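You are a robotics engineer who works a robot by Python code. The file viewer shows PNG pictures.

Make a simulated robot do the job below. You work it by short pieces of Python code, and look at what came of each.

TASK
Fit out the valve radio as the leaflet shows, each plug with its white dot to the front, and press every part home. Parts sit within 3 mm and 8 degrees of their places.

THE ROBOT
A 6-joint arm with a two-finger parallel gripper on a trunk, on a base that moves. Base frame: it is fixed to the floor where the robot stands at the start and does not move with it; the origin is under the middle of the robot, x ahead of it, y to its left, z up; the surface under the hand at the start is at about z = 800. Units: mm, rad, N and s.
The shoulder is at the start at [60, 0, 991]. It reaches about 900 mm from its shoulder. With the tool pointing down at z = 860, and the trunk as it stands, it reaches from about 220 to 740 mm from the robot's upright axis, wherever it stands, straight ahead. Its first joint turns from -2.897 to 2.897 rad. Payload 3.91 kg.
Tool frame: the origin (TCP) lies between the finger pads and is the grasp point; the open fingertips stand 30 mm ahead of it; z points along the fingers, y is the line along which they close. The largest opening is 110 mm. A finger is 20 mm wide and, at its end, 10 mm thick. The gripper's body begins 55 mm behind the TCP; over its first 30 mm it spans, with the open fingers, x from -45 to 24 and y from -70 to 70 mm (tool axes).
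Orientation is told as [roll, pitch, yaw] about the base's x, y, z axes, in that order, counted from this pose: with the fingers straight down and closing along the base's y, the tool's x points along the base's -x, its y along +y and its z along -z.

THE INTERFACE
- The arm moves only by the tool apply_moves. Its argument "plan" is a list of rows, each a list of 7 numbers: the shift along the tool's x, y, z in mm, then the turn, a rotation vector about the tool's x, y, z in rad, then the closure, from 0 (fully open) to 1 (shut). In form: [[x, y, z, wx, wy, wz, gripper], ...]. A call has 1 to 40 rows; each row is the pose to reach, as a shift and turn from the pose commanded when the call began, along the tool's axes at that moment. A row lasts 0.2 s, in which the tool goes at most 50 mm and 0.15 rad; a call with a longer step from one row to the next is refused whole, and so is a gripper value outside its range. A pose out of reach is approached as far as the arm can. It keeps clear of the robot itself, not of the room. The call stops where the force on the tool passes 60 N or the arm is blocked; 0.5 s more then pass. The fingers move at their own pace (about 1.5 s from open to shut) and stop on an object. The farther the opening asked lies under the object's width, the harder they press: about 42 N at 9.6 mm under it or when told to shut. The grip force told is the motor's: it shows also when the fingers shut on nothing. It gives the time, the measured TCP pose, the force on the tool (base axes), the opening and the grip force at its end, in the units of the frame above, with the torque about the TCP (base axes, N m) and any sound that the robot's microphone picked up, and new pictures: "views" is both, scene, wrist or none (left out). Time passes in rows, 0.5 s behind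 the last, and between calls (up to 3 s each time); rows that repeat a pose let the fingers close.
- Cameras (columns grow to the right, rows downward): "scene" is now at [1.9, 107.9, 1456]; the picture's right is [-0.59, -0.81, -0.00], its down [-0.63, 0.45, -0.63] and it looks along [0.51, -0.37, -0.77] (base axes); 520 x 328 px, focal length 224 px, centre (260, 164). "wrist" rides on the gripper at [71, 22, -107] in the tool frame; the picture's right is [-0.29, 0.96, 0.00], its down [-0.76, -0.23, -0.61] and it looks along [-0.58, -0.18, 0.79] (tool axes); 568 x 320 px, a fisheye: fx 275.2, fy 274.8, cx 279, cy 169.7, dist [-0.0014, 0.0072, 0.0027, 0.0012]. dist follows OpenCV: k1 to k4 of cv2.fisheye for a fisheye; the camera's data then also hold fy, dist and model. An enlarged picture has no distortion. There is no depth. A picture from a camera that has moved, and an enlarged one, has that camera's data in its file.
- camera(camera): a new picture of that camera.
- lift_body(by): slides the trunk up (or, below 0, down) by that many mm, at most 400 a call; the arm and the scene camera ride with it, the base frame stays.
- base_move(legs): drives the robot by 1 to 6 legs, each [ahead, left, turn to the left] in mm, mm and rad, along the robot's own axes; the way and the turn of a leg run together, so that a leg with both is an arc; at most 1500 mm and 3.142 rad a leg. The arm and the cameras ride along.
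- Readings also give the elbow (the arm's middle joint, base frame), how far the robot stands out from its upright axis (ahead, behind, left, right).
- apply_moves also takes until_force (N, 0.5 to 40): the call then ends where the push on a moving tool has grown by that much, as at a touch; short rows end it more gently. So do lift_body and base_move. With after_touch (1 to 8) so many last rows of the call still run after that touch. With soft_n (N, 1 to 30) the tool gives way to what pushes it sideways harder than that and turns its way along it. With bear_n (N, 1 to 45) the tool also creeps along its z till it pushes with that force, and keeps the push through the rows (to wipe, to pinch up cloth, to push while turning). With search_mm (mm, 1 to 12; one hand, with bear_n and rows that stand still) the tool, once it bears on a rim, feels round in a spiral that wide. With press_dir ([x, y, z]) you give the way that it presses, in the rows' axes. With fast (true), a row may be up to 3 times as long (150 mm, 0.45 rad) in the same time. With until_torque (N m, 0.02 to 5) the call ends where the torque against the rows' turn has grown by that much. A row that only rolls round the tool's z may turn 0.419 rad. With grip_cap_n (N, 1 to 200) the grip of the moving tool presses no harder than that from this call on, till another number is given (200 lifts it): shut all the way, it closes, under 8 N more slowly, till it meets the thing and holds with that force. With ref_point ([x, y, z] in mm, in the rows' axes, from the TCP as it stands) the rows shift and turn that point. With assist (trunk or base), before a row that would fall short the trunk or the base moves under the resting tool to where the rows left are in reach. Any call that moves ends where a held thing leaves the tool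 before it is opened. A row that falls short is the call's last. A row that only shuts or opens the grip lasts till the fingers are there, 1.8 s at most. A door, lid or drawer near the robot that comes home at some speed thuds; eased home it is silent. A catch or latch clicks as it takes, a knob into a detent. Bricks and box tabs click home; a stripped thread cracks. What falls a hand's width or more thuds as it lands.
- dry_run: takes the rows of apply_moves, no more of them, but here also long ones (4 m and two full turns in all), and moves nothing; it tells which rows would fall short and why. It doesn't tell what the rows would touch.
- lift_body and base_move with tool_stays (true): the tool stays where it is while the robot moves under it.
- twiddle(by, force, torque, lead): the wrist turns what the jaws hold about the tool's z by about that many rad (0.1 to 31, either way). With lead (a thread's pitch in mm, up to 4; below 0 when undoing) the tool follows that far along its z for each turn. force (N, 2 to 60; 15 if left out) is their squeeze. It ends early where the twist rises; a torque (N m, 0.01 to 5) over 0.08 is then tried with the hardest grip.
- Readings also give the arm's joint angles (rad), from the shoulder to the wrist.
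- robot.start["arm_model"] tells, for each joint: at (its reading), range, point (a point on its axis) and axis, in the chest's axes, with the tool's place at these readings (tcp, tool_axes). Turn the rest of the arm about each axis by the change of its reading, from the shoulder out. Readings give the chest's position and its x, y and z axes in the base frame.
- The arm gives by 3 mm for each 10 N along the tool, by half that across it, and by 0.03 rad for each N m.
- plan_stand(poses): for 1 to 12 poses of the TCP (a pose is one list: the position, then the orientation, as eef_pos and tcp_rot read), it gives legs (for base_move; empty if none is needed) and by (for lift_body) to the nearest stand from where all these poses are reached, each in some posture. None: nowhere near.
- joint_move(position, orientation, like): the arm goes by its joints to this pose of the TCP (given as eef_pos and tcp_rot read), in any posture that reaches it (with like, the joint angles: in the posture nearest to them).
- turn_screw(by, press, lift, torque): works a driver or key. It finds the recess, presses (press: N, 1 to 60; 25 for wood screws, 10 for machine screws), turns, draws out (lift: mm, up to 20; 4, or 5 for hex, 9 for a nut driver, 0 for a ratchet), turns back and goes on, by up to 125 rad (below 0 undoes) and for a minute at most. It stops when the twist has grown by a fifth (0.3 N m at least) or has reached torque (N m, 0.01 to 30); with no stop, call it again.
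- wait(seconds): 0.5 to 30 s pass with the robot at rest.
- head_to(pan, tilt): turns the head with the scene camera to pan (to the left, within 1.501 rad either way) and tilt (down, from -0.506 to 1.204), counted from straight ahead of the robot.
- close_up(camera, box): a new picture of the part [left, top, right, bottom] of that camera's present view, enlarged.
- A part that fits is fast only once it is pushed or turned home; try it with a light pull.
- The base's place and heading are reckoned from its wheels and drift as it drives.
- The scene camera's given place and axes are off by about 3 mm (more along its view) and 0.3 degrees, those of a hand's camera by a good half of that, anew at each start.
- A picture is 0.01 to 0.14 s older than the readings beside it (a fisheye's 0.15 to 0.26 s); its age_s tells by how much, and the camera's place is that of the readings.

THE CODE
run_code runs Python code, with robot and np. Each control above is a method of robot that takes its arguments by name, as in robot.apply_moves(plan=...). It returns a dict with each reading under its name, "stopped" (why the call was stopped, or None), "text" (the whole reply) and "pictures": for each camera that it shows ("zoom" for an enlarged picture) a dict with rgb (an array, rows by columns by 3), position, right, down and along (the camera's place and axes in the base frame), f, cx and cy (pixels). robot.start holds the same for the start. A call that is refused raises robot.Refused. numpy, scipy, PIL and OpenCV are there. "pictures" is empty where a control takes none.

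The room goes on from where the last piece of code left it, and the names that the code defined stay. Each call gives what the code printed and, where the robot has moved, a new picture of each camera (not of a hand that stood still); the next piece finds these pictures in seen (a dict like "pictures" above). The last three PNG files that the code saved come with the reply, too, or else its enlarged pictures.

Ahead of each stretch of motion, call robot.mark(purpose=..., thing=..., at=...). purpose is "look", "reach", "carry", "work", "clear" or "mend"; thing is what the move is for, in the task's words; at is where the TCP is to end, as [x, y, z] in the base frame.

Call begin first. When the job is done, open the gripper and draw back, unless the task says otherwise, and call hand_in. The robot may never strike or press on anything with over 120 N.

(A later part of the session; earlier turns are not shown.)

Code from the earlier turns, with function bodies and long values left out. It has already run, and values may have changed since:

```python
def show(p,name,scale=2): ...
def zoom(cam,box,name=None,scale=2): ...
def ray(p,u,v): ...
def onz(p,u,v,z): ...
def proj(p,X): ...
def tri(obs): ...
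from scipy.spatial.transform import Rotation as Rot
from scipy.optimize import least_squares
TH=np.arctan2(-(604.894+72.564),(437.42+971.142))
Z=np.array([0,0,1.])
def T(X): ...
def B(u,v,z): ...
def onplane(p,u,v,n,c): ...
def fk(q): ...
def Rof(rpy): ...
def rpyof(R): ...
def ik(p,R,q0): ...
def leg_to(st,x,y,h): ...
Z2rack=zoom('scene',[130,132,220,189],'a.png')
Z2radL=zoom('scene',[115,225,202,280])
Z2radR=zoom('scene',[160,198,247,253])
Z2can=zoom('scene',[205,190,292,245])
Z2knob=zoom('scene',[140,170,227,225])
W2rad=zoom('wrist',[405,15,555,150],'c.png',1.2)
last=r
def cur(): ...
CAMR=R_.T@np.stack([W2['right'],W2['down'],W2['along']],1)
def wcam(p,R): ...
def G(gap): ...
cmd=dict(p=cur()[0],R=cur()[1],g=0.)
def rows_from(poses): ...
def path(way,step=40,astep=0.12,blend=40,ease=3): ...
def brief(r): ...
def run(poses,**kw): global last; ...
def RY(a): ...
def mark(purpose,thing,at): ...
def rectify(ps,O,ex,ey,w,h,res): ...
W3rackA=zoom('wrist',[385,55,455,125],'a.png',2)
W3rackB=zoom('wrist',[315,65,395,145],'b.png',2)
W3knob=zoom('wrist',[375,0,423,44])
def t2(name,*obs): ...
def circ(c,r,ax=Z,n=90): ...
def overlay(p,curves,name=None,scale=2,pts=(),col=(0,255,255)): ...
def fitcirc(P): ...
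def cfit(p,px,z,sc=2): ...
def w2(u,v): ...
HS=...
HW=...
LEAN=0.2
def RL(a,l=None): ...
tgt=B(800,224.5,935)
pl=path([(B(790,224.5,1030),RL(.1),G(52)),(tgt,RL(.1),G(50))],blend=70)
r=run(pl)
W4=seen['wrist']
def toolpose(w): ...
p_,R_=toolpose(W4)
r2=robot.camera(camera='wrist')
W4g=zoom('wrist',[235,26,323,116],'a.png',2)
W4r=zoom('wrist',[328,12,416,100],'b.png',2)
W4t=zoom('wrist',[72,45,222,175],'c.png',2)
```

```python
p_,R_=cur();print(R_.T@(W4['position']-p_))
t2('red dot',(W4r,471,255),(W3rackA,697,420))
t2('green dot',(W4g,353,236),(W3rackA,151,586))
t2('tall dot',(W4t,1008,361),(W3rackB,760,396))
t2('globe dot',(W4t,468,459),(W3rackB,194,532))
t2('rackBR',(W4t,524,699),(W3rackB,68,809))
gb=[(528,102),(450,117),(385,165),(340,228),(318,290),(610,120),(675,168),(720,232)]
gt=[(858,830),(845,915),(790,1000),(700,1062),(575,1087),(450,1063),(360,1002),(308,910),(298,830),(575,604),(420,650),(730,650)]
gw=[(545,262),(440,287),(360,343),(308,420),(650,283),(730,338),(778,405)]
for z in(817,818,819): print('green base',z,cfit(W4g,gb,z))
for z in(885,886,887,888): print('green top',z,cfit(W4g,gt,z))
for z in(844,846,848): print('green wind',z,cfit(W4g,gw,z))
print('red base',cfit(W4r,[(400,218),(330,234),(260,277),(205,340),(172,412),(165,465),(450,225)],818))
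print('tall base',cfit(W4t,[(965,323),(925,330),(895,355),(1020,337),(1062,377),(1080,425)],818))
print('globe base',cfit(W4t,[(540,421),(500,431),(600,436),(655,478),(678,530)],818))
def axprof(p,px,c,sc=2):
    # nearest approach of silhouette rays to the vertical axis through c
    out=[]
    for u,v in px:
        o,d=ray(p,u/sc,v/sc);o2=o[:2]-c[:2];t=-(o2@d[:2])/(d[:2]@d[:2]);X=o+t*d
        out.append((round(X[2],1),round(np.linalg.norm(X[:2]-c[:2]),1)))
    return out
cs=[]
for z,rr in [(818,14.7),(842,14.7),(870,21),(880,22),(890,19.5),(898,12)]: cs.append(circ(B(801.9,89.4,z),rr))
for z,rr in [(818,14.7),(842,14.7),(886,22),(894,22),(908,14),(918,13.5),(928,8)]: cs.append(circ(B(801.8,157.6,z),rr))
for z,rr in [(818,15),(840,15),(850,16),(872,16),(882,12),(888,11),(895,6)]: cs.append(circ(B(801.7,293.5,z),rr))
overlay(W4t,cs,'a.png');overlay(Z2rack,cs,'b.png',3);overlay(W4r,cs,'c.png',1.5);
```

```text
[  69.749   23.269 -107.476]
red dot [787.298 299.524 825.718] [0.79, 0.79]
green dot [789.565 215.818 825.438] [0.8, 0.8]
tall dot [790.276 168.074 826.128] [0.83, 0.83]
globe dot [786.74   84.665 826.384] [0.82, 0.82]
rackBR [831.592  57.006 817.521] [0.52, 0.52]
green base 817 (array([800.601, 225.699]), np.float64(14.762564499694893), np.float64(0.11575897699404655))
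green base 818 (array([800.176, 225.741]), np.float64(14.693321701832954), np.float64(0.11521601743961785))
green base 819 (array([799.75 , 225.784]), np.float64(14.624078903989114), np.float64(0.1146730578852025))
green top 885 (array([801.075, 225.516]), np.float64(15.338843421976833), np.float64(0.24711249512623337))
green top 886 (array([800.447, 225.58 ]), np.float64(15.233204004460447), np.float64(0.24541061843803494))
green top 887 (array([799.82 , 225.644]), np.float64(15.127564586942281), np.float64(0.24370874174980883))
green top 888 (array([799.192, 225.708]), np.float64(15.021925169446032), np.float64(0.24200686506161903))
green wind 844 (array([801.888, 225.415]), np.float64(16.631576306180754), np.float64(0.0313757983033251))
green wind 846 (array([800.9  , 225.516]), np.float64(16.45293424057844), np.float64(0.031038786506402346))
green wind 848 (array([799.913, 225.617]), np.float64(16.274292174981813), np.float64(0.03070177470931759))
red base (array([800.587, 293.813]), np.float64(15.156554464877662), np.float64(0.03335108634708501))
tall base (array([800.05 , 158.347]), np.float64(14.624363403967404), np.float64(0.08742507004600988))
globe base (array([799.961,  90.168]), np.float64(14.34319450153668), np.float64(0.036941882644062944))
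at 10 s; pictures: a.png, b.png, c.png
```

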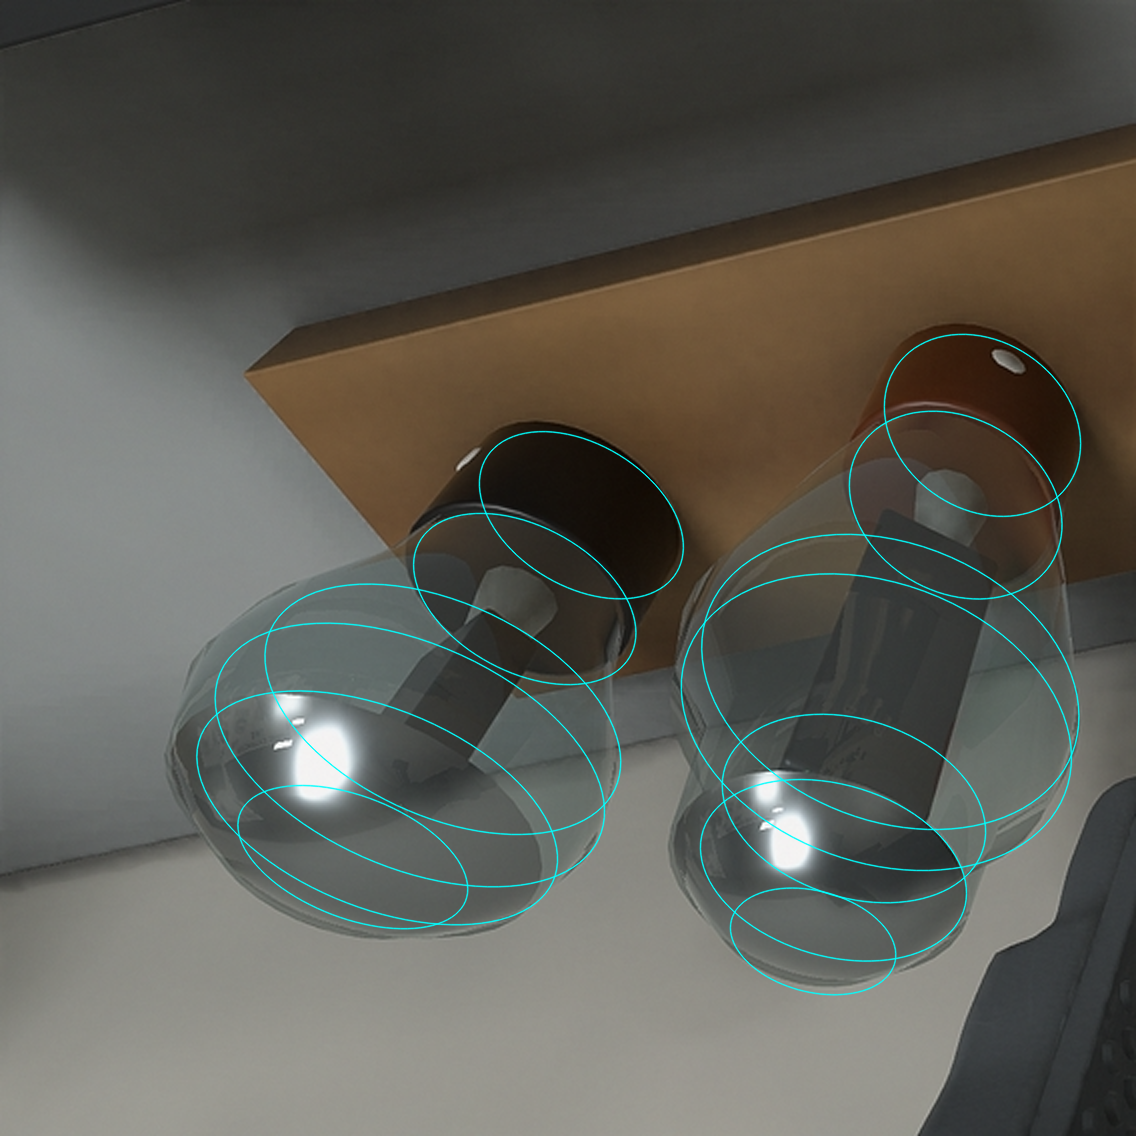

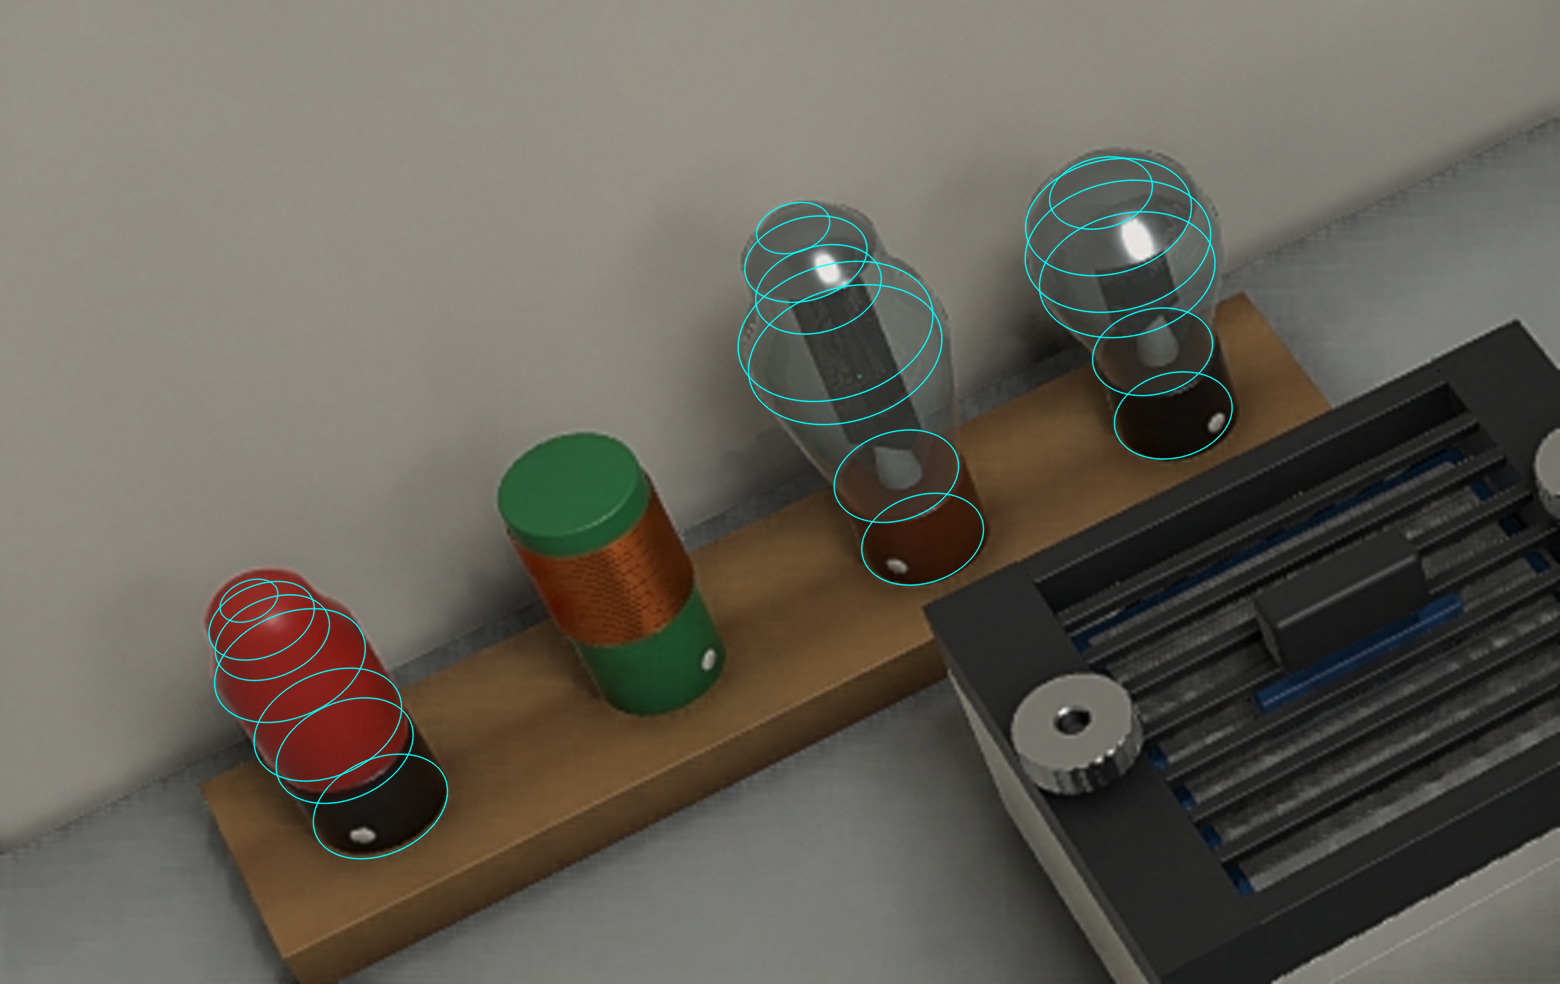

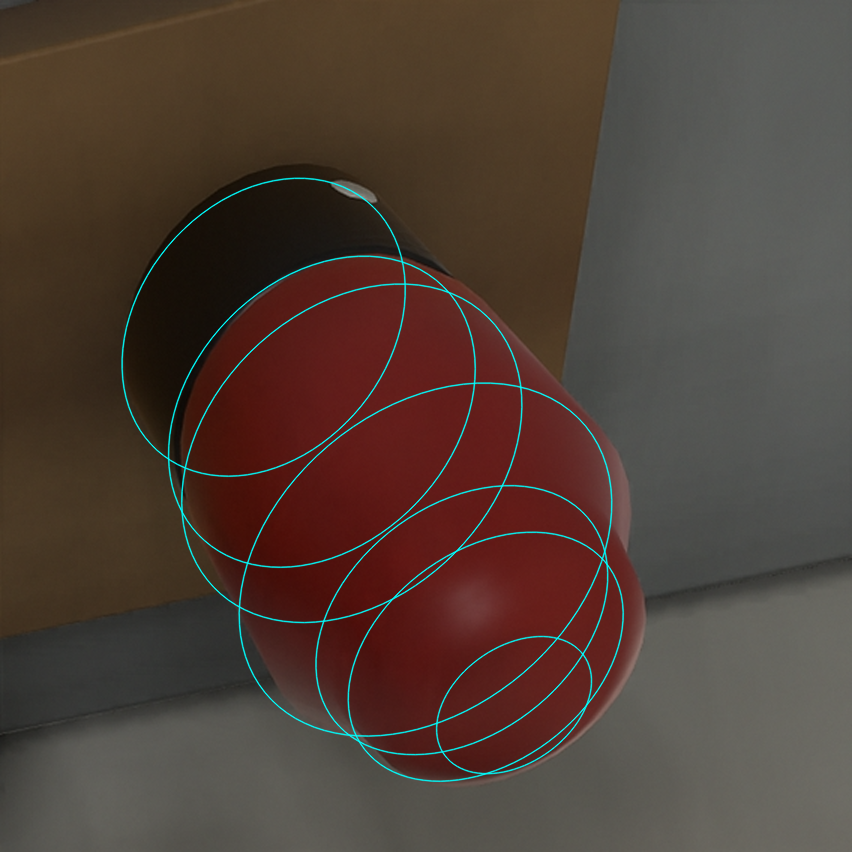

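```python
def sync():
    w=robot.camera(camera='wrist')['pictures']['wrist']
    cmd['p'],cmd['R']=toolpose(w);print('sync',T(cmd['p']),rpyof(cmd['R'])-[0,0,TH]);return w
def dotang(p,u,v,c,r=15.0,sc=2):
    o,d=ray(p,u/sc,v/sc);o2=o[:2]-c[:2];a=d[:2]@d[:2];b=o2@d[:2];t=(-b-np.sqrt(max(0,b*b-a*(o2@o2-r*r))))/a;X=o+t*d;e=T(X-c)
    return np.degrees(np.arctan2(-e[1],-e[0])),X[2]
for rr in (14.7,15,15.3): print(dotang(W4g,353,236,B(800.18,225.74,0),rr),dotang(W4r,471,255,B(800.59,293.81,0),rr+.4),dotang(W4t,1008,361,B(800.05,158.35,0),rr))
sync()
tgt=B(799,225.7,872)
mark('reach','green coil plug',tgt)
pl=path([(B(799,225.7,915),RL(.1),G(48)),(tgt,RL(.1),G(46))],step=25,blend=15)
pl+=[(tgt,RL(.1),G(46)),(tgt,RL(.1),1.0)]
r=run(pl)
```

```text
(np.float64(42.46385062539623), np.float64(823.8201323814078)) (np.float64(-24.219554366988014), np.float64(824.9121894626513)) (np.float64(-42.904367711480134), np.float64(826.3954098215822))
(np.float64(40.80432075929904), np.float64(825.1462206995428)) (np.float64(-21.969358382519317), np.float64(826.2767779266602)) (np.float64(-42.84557643780039), np.float64(826.9870115710028))
(np.float64(39.27055849567499), np.float64(826.4218614268959)) (np.float64(-19.953586673790298), np.float64(827.5478420273682)) (np.float64(-42.78909356184475), np.float64(827.5785833996331))
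sync [802.163 221.358 939.131] [-0.002 -0.196  0.096]
t 11.8 T [797.574 227.804 869.3  ] rot [-0.001 -0.2    0.103] F [-0.357  0.05   0.   ] tq [ 0.013 -0.005 -0.01 ] gap 29.7 gf 41.7 stop None
   >> mean force: [0.08, 0.09, -0.17]
   >> joints allow a turn about the tool's z of: [2.967, -2.967]
at 12 s; pictures: scene, wrist
```

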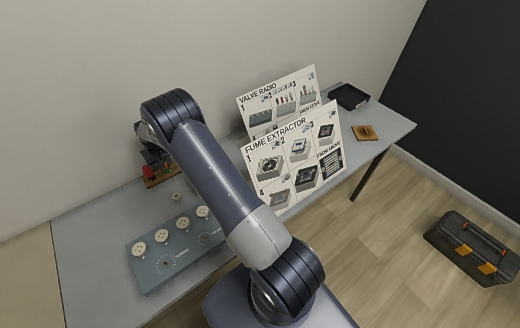

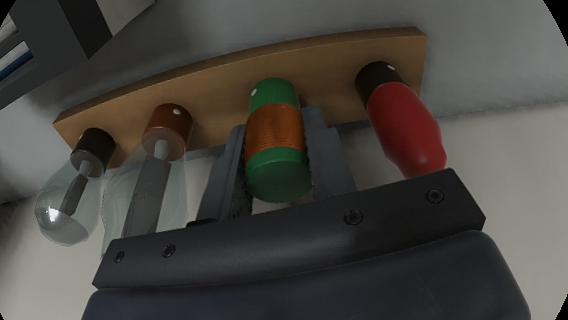

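```python
W5=sync();p_,R_=cur();print(R_.T@(W5['position']-p_))
W5g=zoom('wrist',[238,70,308,140],'a.png',2)
W5a=zoom('wrist',[205,70,345,210],'b.png',2)
W5r=zoom('wrist',[345,50,415,120])
W5t=zoom('wrist',[135,92,205,162])
W5o=zoom('wrist',[60,115,130,185])
show(np.hstack([W5r['rgb'],W5t['rgb'],W5o['rgb']]),'c.png',1)
```

```text
sync [799.755 227.313 867.691] [ 0.001 -0.2    0.101]
[  69.165   21.272 -105.056]
at 12 s; pictures: a.png, b.png, c.png
```

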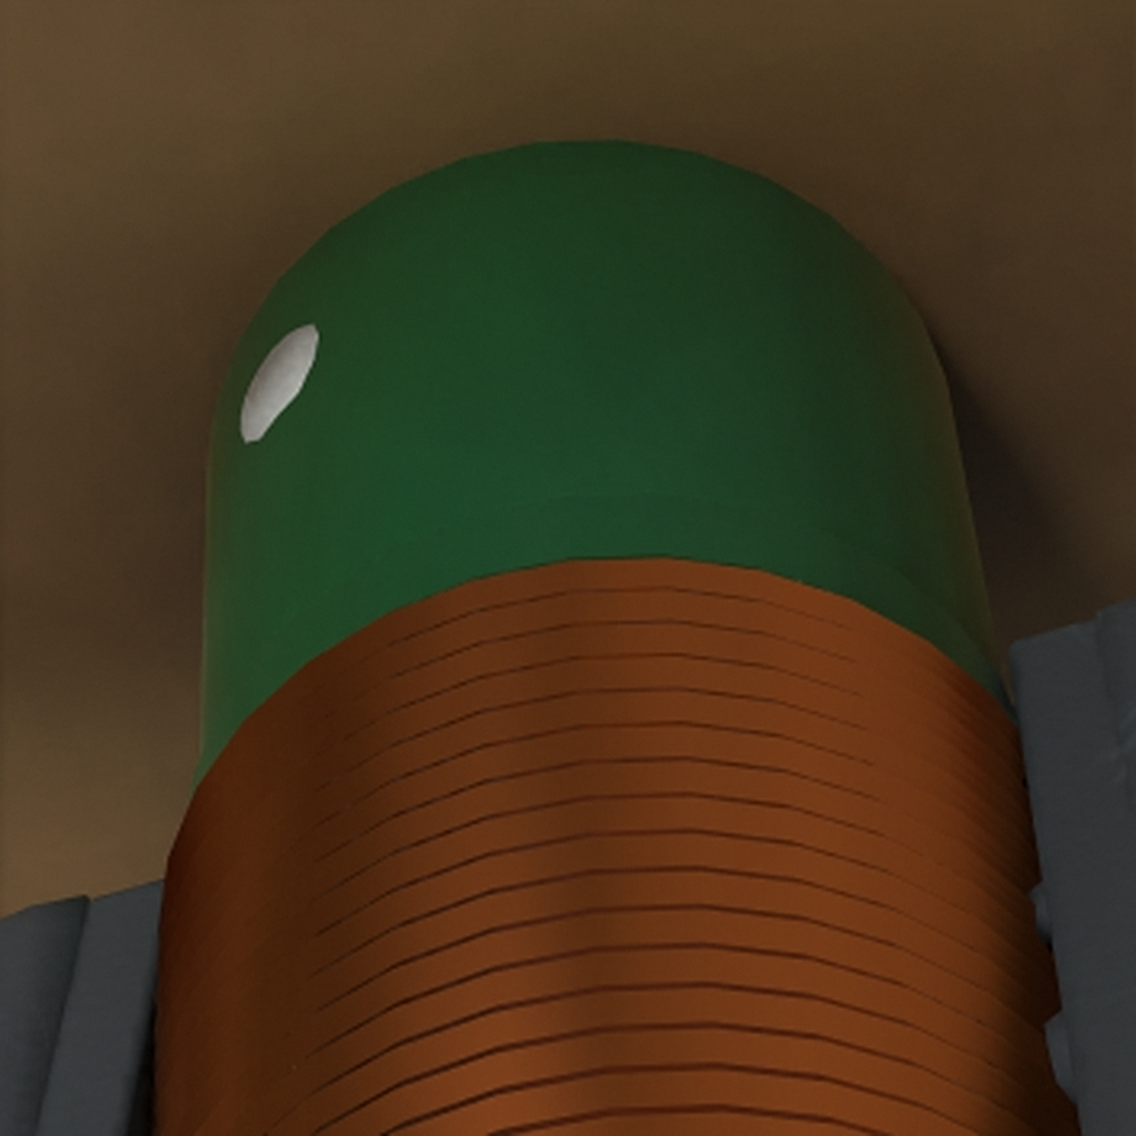

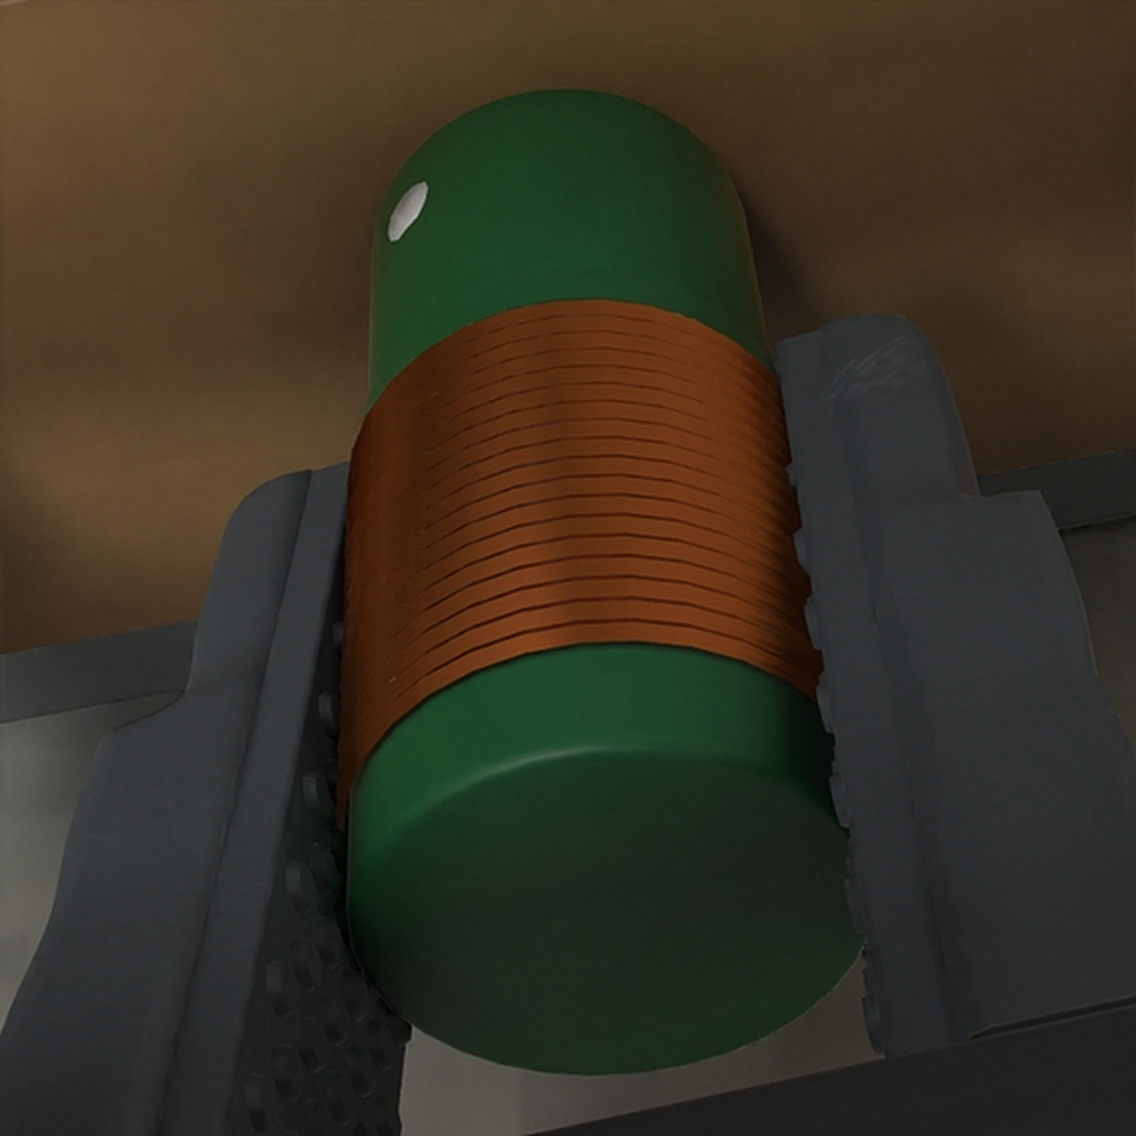

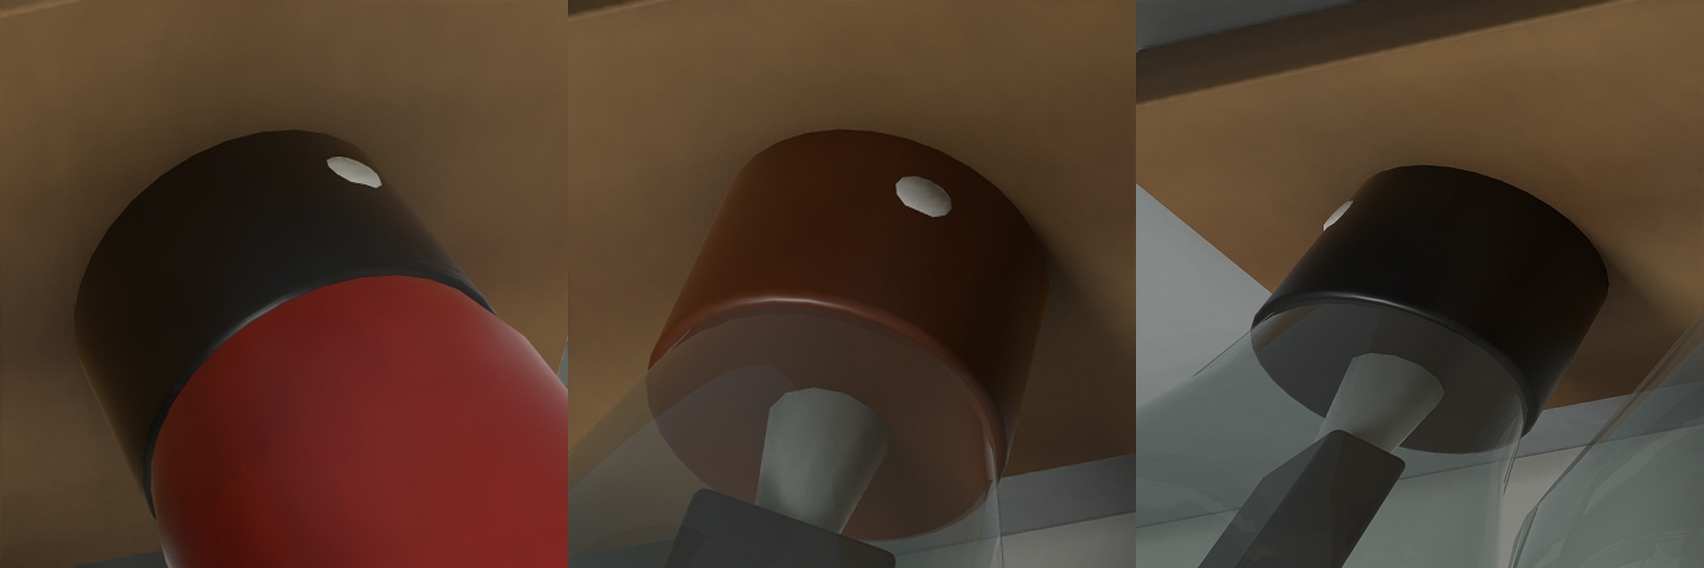

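```python
from scipy.ndimage import map_coordinates,gaussian_filter
def fkpose(r):
    p,R,_=fk(r['joint angles']);A=np.array(r['chest axes']).T
    return np.array(r['chest position'])+A@p,A@R
print('fk',T(fkpose(last)[0]),rpyof(fkpose(last)[1])-[0,0,TH],last['chest position'])
def edges(p,X,w=8,sig=1.0,minm=1.0):
    uv=proj(p,X);t=np.gradient(uv,axis=0);t/=np.linalg.norm(t,axis=1)[:,None];n=np.stack([-t[:,1],t[:,0]],1)
    im=gaussian_filter(p['rgb'].astype(float),(sig,sig,0));s=np.arange(-w,w+.01,.25);out=[]
    for a,b in zip(uv,n):
        q=a+s[:,None]*b
        if q.min()<1 or q[:,0].max()>im.shape[1]-2 or q[:,1].max()>im.shape[0]-2: continue
        v=np.stack([map_coordinates(im[...,k],[q[:,1]-.5,q[:,0]-.5],order=1) for k in range(3)],1)
        g=gaussian_filter(np.linalg.norm(np.gradient(v,axis=0),axis=1)*4,2);i=np.argmax(g)
        if 0<i<len(s)-1 and g[i]>minm: out.append(q[i])
    return np.array(out)
def arc(p,c,r,half,n=50,back=False):
    d=p['position']-c;a0=np.arctan2(d[1],d[0])+(np.pi if back else 0)
    lo,hi=(-half,half) if np.isscalar(half) else half
    a=a0+np.radians(np.linspace(lo,hi,n));return c+r*np.stack([np.cos(a),np.sin(a),0*a],1)
def ringfit(p,c,r,half=80,ws=(14,5,3),fixr=False,back=False,minm=1.0):
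    c=np.array(c,float)
    for w in ws:
        e=edges(p,arc(p,c,r,half,back=back),w,minm=minm);P=np.array([onz(p,u,v,c[2]) for u,v in e])[:,:2]
        f=lambda x:np.linalg.norm(P-x[:2],axis=1)-(r if fixr else x[2])
        s=least_squares(f,np.r_[c[:2],r],loss='cauchy',f_scale=.15);c[:2]=s.x[:2];r=r if fixr else s.x[2]
    return c,r,np.median(np.abs(s.fun)),len(P)
def pr(n,x): print(n,T(x[0]),'r %.2f res %.2f n %d'%x[1:])
for z in (816,818):
    print(z)
    x=ringfit(W5g,B(800.2,226.5,z),14.7,ws=(25,8,4));pr('g5',x);print([dotang(W5g,279,383,x[0],x[1]+k) for k in (.2,.4,.6)])
    x=ringfit(W5r,B(800.2,294.5,z),14.7,half=70,ws=(25,8,4));pr('r5',x);print([dotang(W5r,355,171,x[0],x[1]+k,1) for k in (.2,.4,.6)])
    x=ringfit(W5t,B(800.2,158.5,z),14.7,half=70,ws=(25,8,4));pr('t5',x);print([dotang(W5t,923-568,196,x[0],x[1]+k,1) for k in (.2,.4,.6)])
    x=ringfit(W5o,B(800.2,90.5,z),14.7,half=70,ws=(15,8,4));pr('o5',x)
pr('g4',ringfit(W4g,B(800.2,225.7,818),14.7));pr('r4',ringfit(W4r,B(800.2,293.7,818),14.7))
for z in (844,846): pr('wind',ringfit(W5g,B(800.2,227,z),16.3,half=60,ws=(40,8,4),minm=3))
for z in (884,886): pr('top',ringfit(W5a,B(800.2,227,z),15,half=70,back=True,ws=(20,8,4),minm=3))
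```

```text
fk [798.28  227.945 869.933] [ 0.001 -0.199  0.101] [169.5, 83.8, 1090.8]
816
g5 [800.914 227.177 816.   ] r 14.88 res 0.02 n 50
[(np.float64(38.57068303078242), np.float64(823.6427470770129)), (np.float64(37.56207031325226), np.float64(824.1731907591906)), (np.float64(36.601434798068766), np.float64(824.6918014711936))]
r5 [800.786 292.783 816.   ] r 14.86 res 0.01 n 50
[(np.float64(-24.203463912507587), np.float64(823.2208059631471)), (np.float64(-22.893062102108665), np.float64(823.765914430382)), (np.float64(-21.663507393913097), np.float64(824.2909856260201))]
t5 [801.078 157.518 816.   ] r 14.93 res 0.01 n 47
[(np.float64(-44.511275072177035), np.float64(823.2477281541794)), (np.float64(-44.46314353082384), np.float64(823.4945303005696)), (np.float64(-44.416254563738796), np.float64(823.7413194463613))]
o5 [801.176  89.64  816.   ] r 14.92 res 0.02 n 50
818
g5 [798.944 227.927 818.   ] r 13.89 res 0.07 n 38
[(np.float64(46.220020760287674), np.float64(823.5223243414698)), (np.float64(44.785261844942156), np.float64(824.170284210444)), (np.float64(43.44724581166843), np.float64(824.79171296768))]
r5 [799.477 292.041 818.   ] r 14.65 res 0.02 n 50
[(np.float64(-24.18301454990929), np.float64(825.1252536256924)), (np.float64(-22.8561298655069), np.float64(825.6698885583083)), (np.float64(-21.612055935437294), np.float64(826.194292721525))]
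t5 [799.757 158.676 818.   ] r 14.71 res 0.01 n 47
[(np.float64(-44.51360896456478), np.float64(825.1524834212374)), (np.float64(-44.46477637899654), np.float64(825.39928611348)), (np.float64(-44.4172217888679), np.float64(825.6460756121742))]
o5 [799.857  91.751 818.   ] r 14.71 res 0.02 n 50
g4 [800.402 225.607 818.   ] r 14.98 res 0.02 n 49
r4 [800.298 293.628 818.   ] r 14.86 res 0.04 n 48
wind [801.439 227.172 844.   ] r 16.27 res 0.02 n 49
wind [799.795 227.396 846.   ] r 15.99 res 0.02 n 49
top [800.145 227.366 884.   ] r 14.86 res 0.03 n 47
top [797.643 227.704 886.   ] r 14.46 res 0.02 n 47
at 12 s; pictures: none, as the robot has not moved
```

```python
def Rz(a): return Rot.from_rotvec([0,0,a]).as_matrix()
held={}
def sethold(w,c,ang,Rtilt=np.eye(3)):
    p,R=toolpose(w);held['p']=R.T@(c-p);held['R']=R.T@Rtilt@Rz(TH+ang)
    print('held',held['p'])
def tool_for(c,ang=0.):
    R=Rz(TH+ang)@held['R'].T;return np.array(c)-R@held['p'],R
def sync(prior=0.):
    w=robot.camera(camera='wrist')['pictures']['wrist']
    a=[toolpose(w),cur(),fkpose(last)];ws=np.array([1,1,2.,prior]);a.append((cmd['p'],cmd['R']))
    print('cam/eef/fk/cmd',*[T(x[0]).round(1) for x in a])
    cmd['p']=sum(x[0]*k for x,k in zip(a,ws))/ws.sum();cmd['R']=Rot.from_matrix([x[1] for x in a]).mean(weights=ws).as_matrix()
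    print('sync',T(cmd['p']),rpyof(cmd['R'])-[0,0,TH]);return w
SOCK={1:B(531.4,417.4,853.5),2:B(531.4,345,853.5),3:B(531.4,272.5,853.5),4:B(531.4,200,853.5)}
sethold(W5,B(801.1,227.15,815.7),np.radians(38.5))
sync()
p1,R1=tool_for(SOCK[1]+Z*25)
p0,Rg=cmd['p'].copy(),cmd['R'].copy()
mark('carry','green coil plug',p1)
pl=[(p0+Z*d,Rg,1.) for d in (3,9,18)]
sv=dict(cmd);cmd['p']=p0+Z*18
pl+=path([(p0+Z*105,Rg,1.),(p1+Z*45,R1,1.),(p1,R1,1.)],blend=55);cmd.update(sv)
print(len(pl),robot.dry_run(plan=rows_from(pl))['text'])
r=run(pl)
```

```text
held [ 9.017 -0.34  51.22 ]
cam/eef/fk/cmd [799.8 227.3 867.7] [797.6 227.8 869.3] [798.3 227.9 869.9] [799.8 227.3 867.7]
sync [798.472 227.752 869.214] [ 0.001 -0.2    0.102]
16 every row is in reach
t 15.4 T [526.254 413.783 929.1  ] rot [-0.002 -0.206 -0.566] F [-0.033  0.761 -0.5  ] tq [ 0.022 -0.045 -0.02 ] gap 29.7 gf 41.3 stop None
   >> joints allow a turn about the tool's z of: [1.396, -4.538]
at 15 s; pictures: scene, wrist
```

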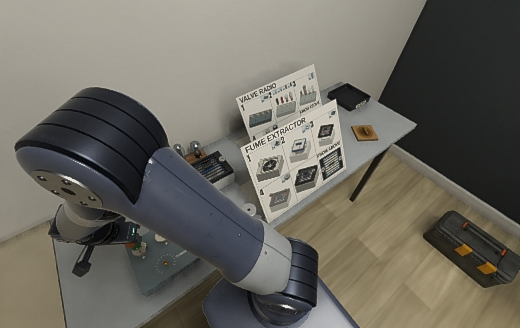

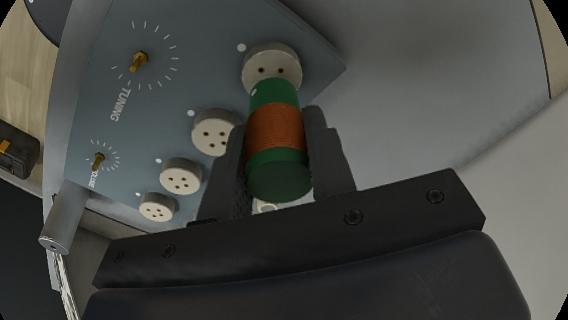

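```python
W6=sync()
W6s=zoom('wrist',[232,34,312,114],'a.png',2)
W6g=zoom('wrist',[238,70,308,140])
W6o=zoom('wrist',[125,100,245,228],'c.png',2)
Z6=zoom('scene',[112,228,168,263],'b.png',2);print(Z6['f'])
```

```text
cam/eef/fk/cmd [527.9 414.9 929.5] [526.3 413.8 929.1] [526.6 415.4 929.3] [530.4 418.4 930.5]
sync [526.816 414.848 929.322] [-0.001 -0.206 -0.567]
2082.9
at 15 s; pictures: a.png, c.png, b.png
```

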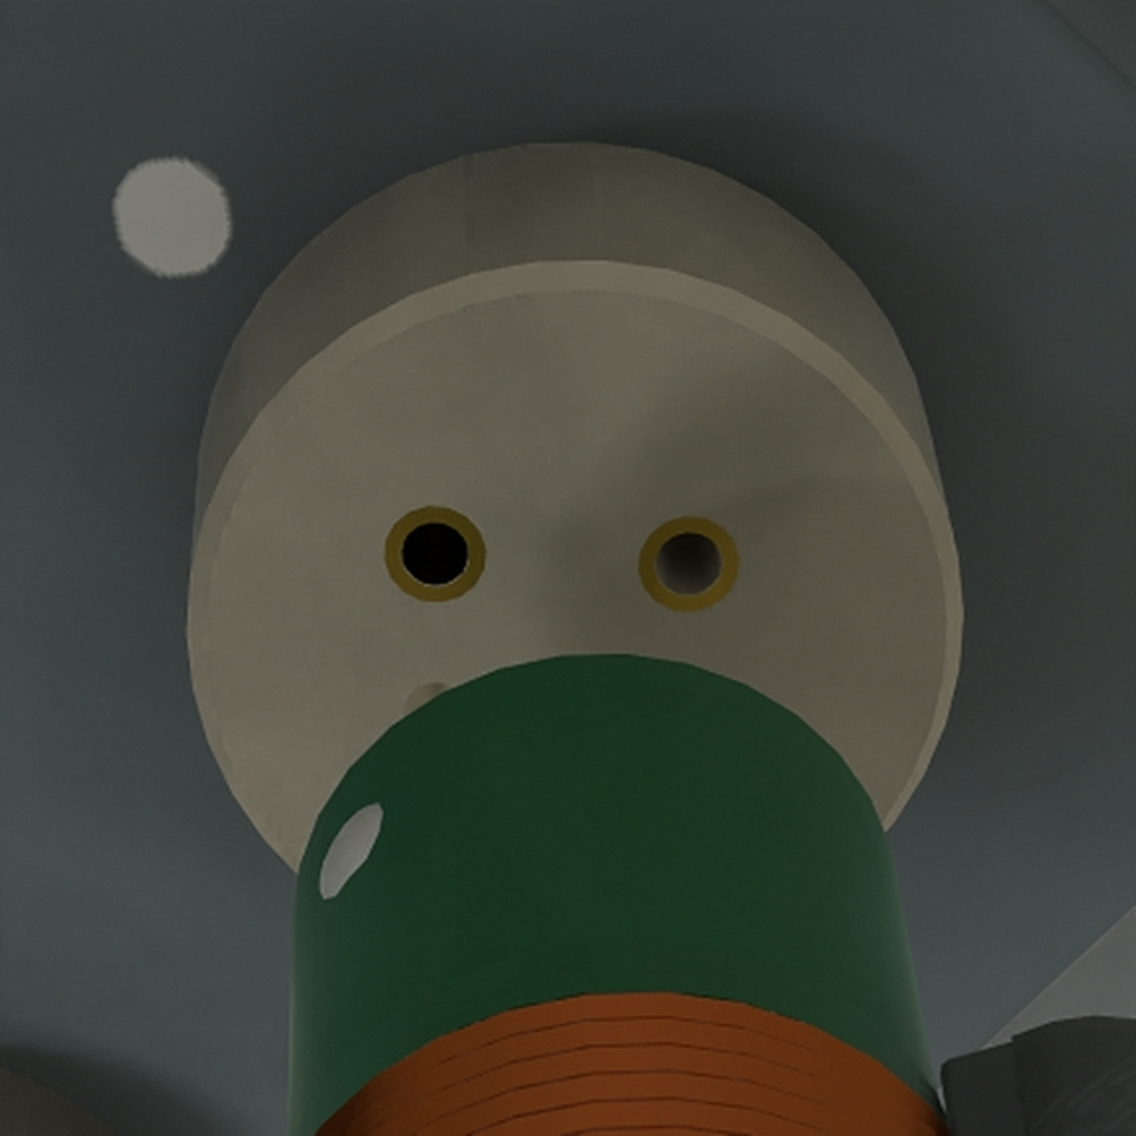

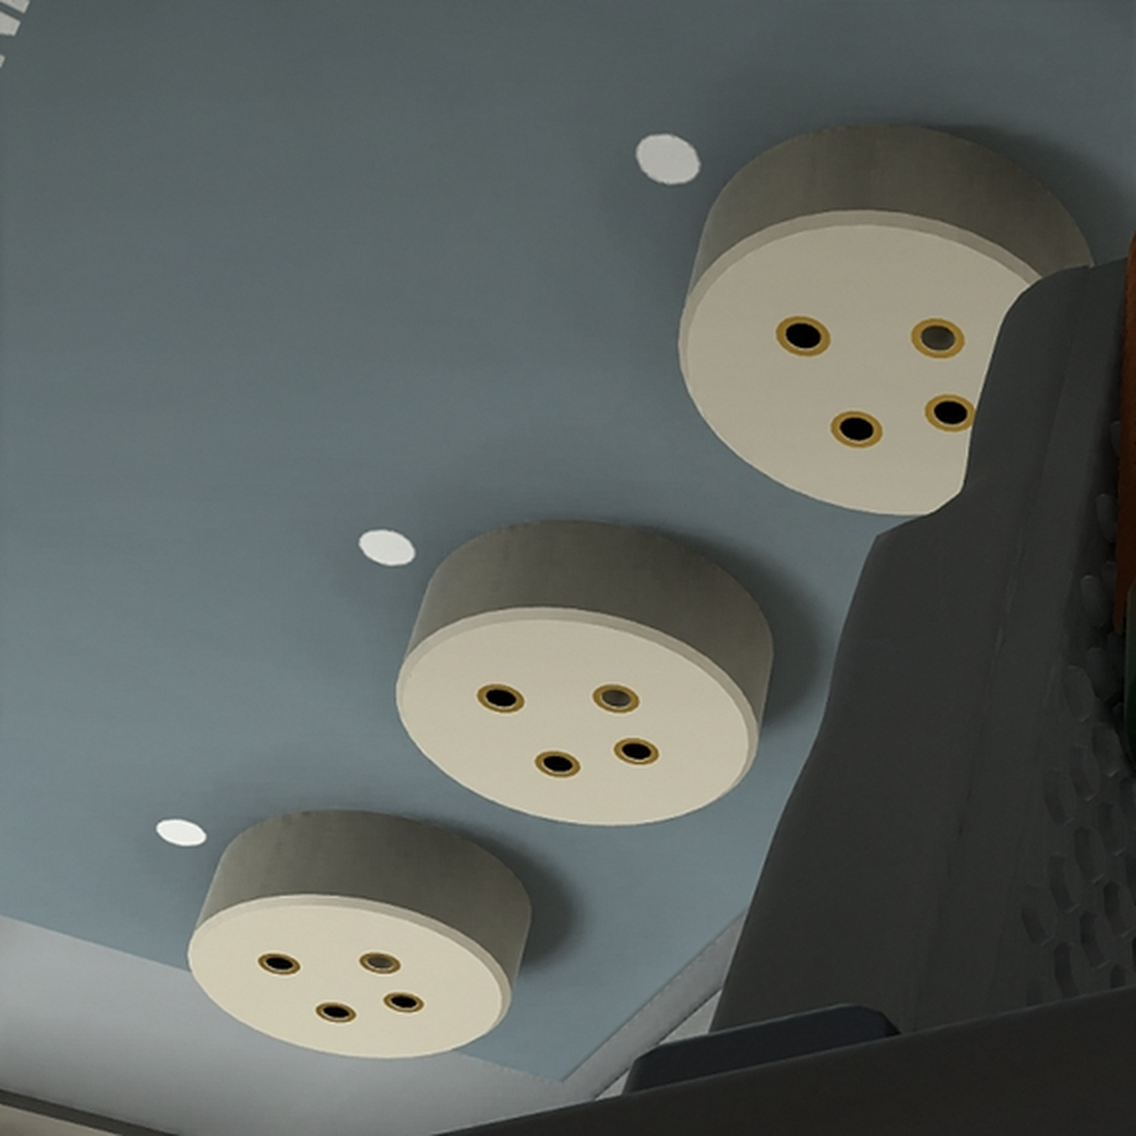

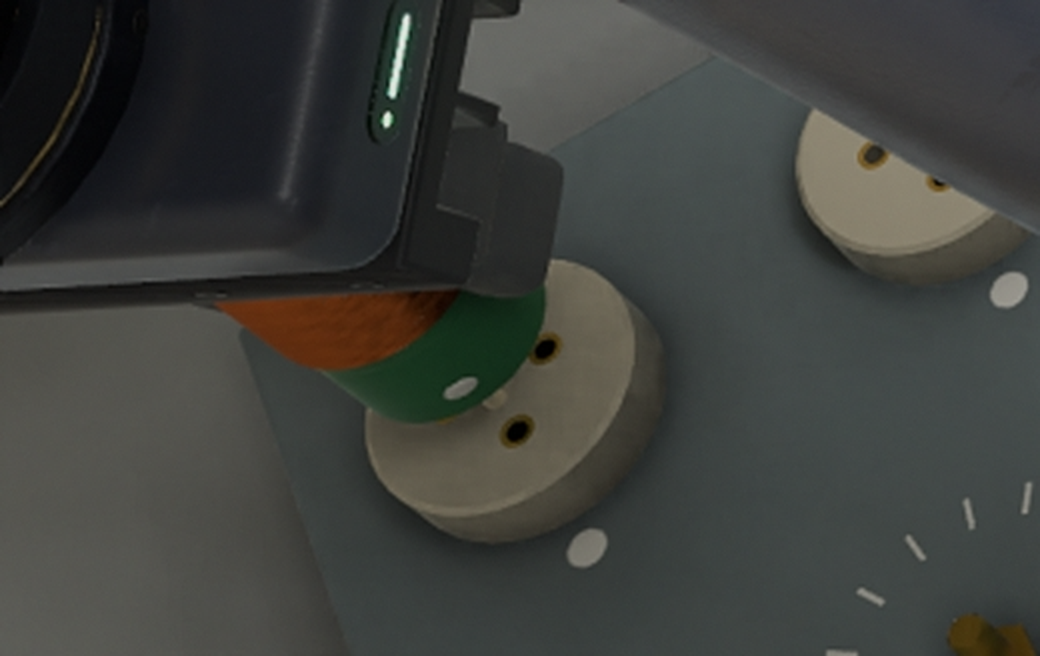

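```python
HO=np.array([[-10.7,0],[0,8.1],[6.55,0],[0,-8.1]])
def holefit(p,u,v,z,sc=2):
    c=onz(p,u/sc,v/sc,z)
    px=np.linalg.norm(np.diff(proj(p,[c,c+np.cross(Z,c-p['position'])/np.linalg.norm((c-p['position'])[:2])]),axis=0))
    x=ringfit(p,c,2.7,half=176,ws=(max(1.5,px*.45),)*3);return x
obs6=[(1,0,W6s,435,554),(1,1,W6s,689,564),(2,0,W6o,803,336),(2,1,W6o,937,338),(2,3,W6o,856,429),(3,0,W6o,500,698),(3,1,W6o,616,698),(3,2,W6o,636,751),(3,3,W6o,557,763),(4,0,W6o,279,964),(4,1,W6o,380,963),(4,2,W6o,403,1002),(4,3,W6o,336,1012)]
O6=[]
for k,j,p,u,v in obs6:
    x=holefit(p,u,v,853.5);pr((k,j),x);O6.append((k,j,p,*proj(p,x[0])[0]))
def radiofit(O,pitch=72.5,free=False,tilt=True):
    def model(x,k,j):
        ho=HO if not free else np.array([[x[6],0],[0,x[7]],[x[8],0],[0,-x[7]]])
        rv=x[3:6]*([1,1,1] if tilt else [0,0,1])
        return x[:3]+Rot.from_rotvec(rv).apply(B(ho[j][0],ho[j][1]-(k-1)*pitch,0))
    def f(x):
        o=[]
        for k,j,p,u,v in O: o+=list((proj(p,model(x,k,j))[0]-[u,v])/p['f']*1000)
        return o
    s=least_squares(f,np.r_[SOCK[1],0,0,0,-10.7,8.1,6.55]);x=s.x
    print('radio',T(x[:3]),'rot(u,v,z)',T(x[3:6]).round(4).tolist(),x[6:],'rms mrad %.2f'%np.std(s.fun))
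    return x
x6=radiofit(O6,free=True)
p_,R_=toolpose(W6);c=p_+R_@held['p'];print('plug pred',T(c),'axis',T((R_@held['R'])[:,2]))
x=ringfit(W6g,c,14.93,ws=(8,4,3));pr('plug',x)
pr('sock rim',ringfit(W6s,B(531.4,417.4,852.5),21.3,half=80,ws=(12,4,3)))
print('scene holes',T(onz(Z6,517/2,431/2,853.5)),T(onz(Z6,545/2,349/2,853.5)))
for z in (875,877,879): pr('scene plug',ringfit(Z6,B(528,414,z),14.93,half=75,ws=(8,4,3),fixr=True))
t2('dot',(Z6,461,388),(W6s,351,850));t2('hole',(Z6,517,431),(W6s,435,554));t2('pin',(Z6,496,399),(W6s,435,712))
```

```text
(1, 0) [518.782 414.389 853.5  ] r 2.65 res 0.01 n 50
(1, 1) [529.466 422.394 853.5  ] r 2.65 res 0.01 n 50
(2, 0) [519.196 342.642 853.5  ] r 2.64 res 0.02 n 50
(2, 1) [529.9   350.644 853.5  ] r 2.65 res 0.02 n 50
(2, 3) [529.994 334.695 853.5  ] r 2.65 res 0.01 n 46
(3, 0) [519.586 270.877 853.5  ] r 2.62 res 0.04 n 43
(3, 1) [530.265 278.848 853.5  ] r 2.62 res 0.01 n 50
(3, 2) [536.817 270.9   853.5  ] r 2.62 res 0.01 n 40
(3, 3) [530.368 262.922 853.5  ] r 2.62 res 0.03 n 42
(4, 0) [519.956 199.132 853.5  ] r 2.57 res 0.05 n 49
(4, 1) [530.642 207.122 853.5  ] r 2.59 res 0.03 n 50
(4, 2) [537.208 199.069 853.5  ] r 2.55 res 0.11 n 45
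(4, 3) [530.707 191.145 853.5  ] r 2.54 res 0.09 n 48
radio [530.238 413.706 851.738] rot(u,v,z) [-0.0003, -0.004, 0.0053] [-10.835   8.052   6.558] rms mrad 0.06
plug pred [529.091 413.726 877.563] axis [-0.005  0.003  1.   ]
plug [529.013 413.76  877.563] r 14.88 res 0.02 n 50
sock rim [531.674 416.154 852.5  ] r 22.39 res 0.07 n 9
scene holes [522.464 417.669 853.5  ] [533.211 409.57  853.5  ]
scene plug [529.452 414.675 875.   ] r 14.93 res 0.15 n 30
scene plug [530.117 413.353 877.   ] r 14.93 res 0.24 n 37
scene plug [528.88  412.954 879.   ] r 14.93 res 0.28 n 35
dot [513.618 414.884 888.152] [0.83, 0.83]
hole [517.686 416.477 859.792] [1.07, 1.07]
pin [518.596 414.886 871.157] [0.78, 0.78]
at 15 s; pictures: none, as the robot has not moved
```

```python
def reg(p,x):
    # camera moved into the frame where the radio has its nominal place
    Ri=Rot.from_rotvec(x[3:6]).as_matrix().T;q=dict(p)
    q['position']=SOCK[1]+Ri@(p['position']-x[:3])
    for k in('right','down','along'): q[k]=Ri@p[k]
    return q
def shiftcam(p,u,v,X,sc=2):
    o,d=ray(p,u/sc,v/sc);e=X-o;e-=d*(e@d);q=dict(p);q['position']=p['position']+e;return q
HO=np.array([[-10.835,0],[0,8.05],[6.56,0],[0,-8.05]])
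def hole(k,j): return SOCK[k]+B(*HO[j],0)
Wr=reg(W6s,x6);Zr=shiftcam(Z6,517,431,hole(1,0));print(T(Zr['position']-Z6['position']))
print(proj(Zr,[hole(1,3),hole(2,1)])*2)
t2('dot',(Zr,461,388),(Wr,351,850));t2('hole',(Zr,517,431),(Wr,435,554));t2('pin',(Zr,496,399),(Wr,435,712));t2('cdot',(Zr,587,548),(Wr,172,217))
for z in (875,877,879,881):
    x=ringfit(reg(W6g,x6),B(530.2+(879-z)*.5,417.4-(879-z)*.5,z),14.93,ws=(12,4,3));pr('plug',x)
x=ringfit(reg(W6g,x6),B(530.2,417.4,879),14.93,ws=(12,4,3))
overlay(Zr,[circ(x[0],x[1]),circ(x[0]+Z*29.3,16.2),circ(SOCK[1],20.5)],'a.png',3);
```

```text
[-1.421 -0.08  -0.833]
[[544.97  348.436]
 [872.969 152.841]]
dot [516.249 415.657 882.916] [0.46, 0.46]
hole [520.55  417.412 853.474] [0.03, 0.03]
pin [521.407 415.742 865.345] [0.41, 0.41]
cdot [503.002 417.56  838.744] [0.03, 0.03]
plug [532.299 415.339 875.   ] r 15.34 res 0.02 n 50
plug [531.379 416.312 877.   ] r 15.13 res 0.02 n 50
plug [530.462 417.277 879.   ] r 14.92 res 0.02 n 50
plug [529.542 418.25  881.   ] r 14.71 res 0.02 n 50
at 15 s; pictures: a.png
```

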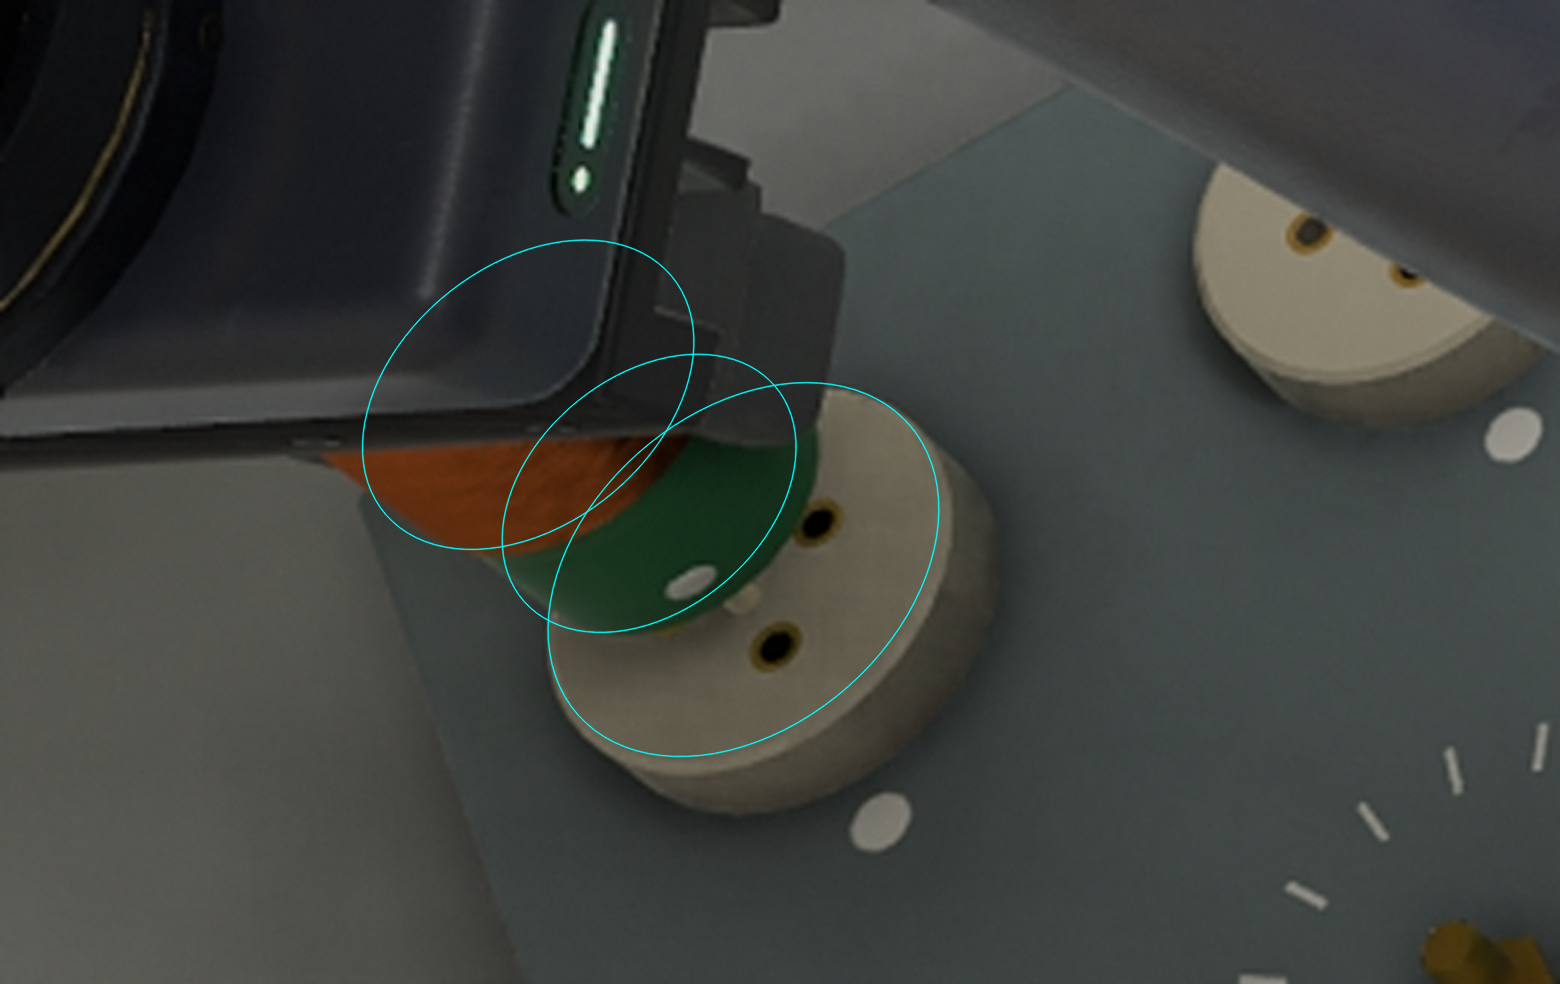

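```python
for i in range(3):
    p=zoom('wrist',[232,34,312,114]);print(p['age_s'],proj(p,holefit(p,435,554,853.5)[0])*2)
last=robot.wait(seconds=0.5);brief(last)
W6=sync()
W6s=zoom('wrist',[232,34,312,114],'a.png',2);print(W6s['age_s'])
W6g=zoom('wrist',[238,70,308,140])
W6o=zoom('wrist',[125,100,245,228])
Z6=zoom('scene',[112,228,168,263],'b.png',2)
```

```text
0.182 [[435.036 554.77 ]]
0.182 [[435.046 554.751]]
0.182 [[435.053 554.77 ]]
t 15.9 T [526.301 413.916 929.2  ] rot [-0.002 -0.206 -0.566] F [ 0.844 -0.371 -0.7  ] tq [-0.009 -0.004  0.04 ] gap 29.7 gf 41.9 stop None
   >> mean force: [-0.25, -0.17, -0.19]
cam/eef/fk/cmd [527.9 415.  929.7] [526.3 413.9 929.2] [526.4 415.2 929.4] [526.8 414.8 929.3]
sync [526.743 414.817 929.398] [-0.002 -0.206 -0.566]
0.16
at 16 s; pictures: scene, wrist, a.png, b.png
```

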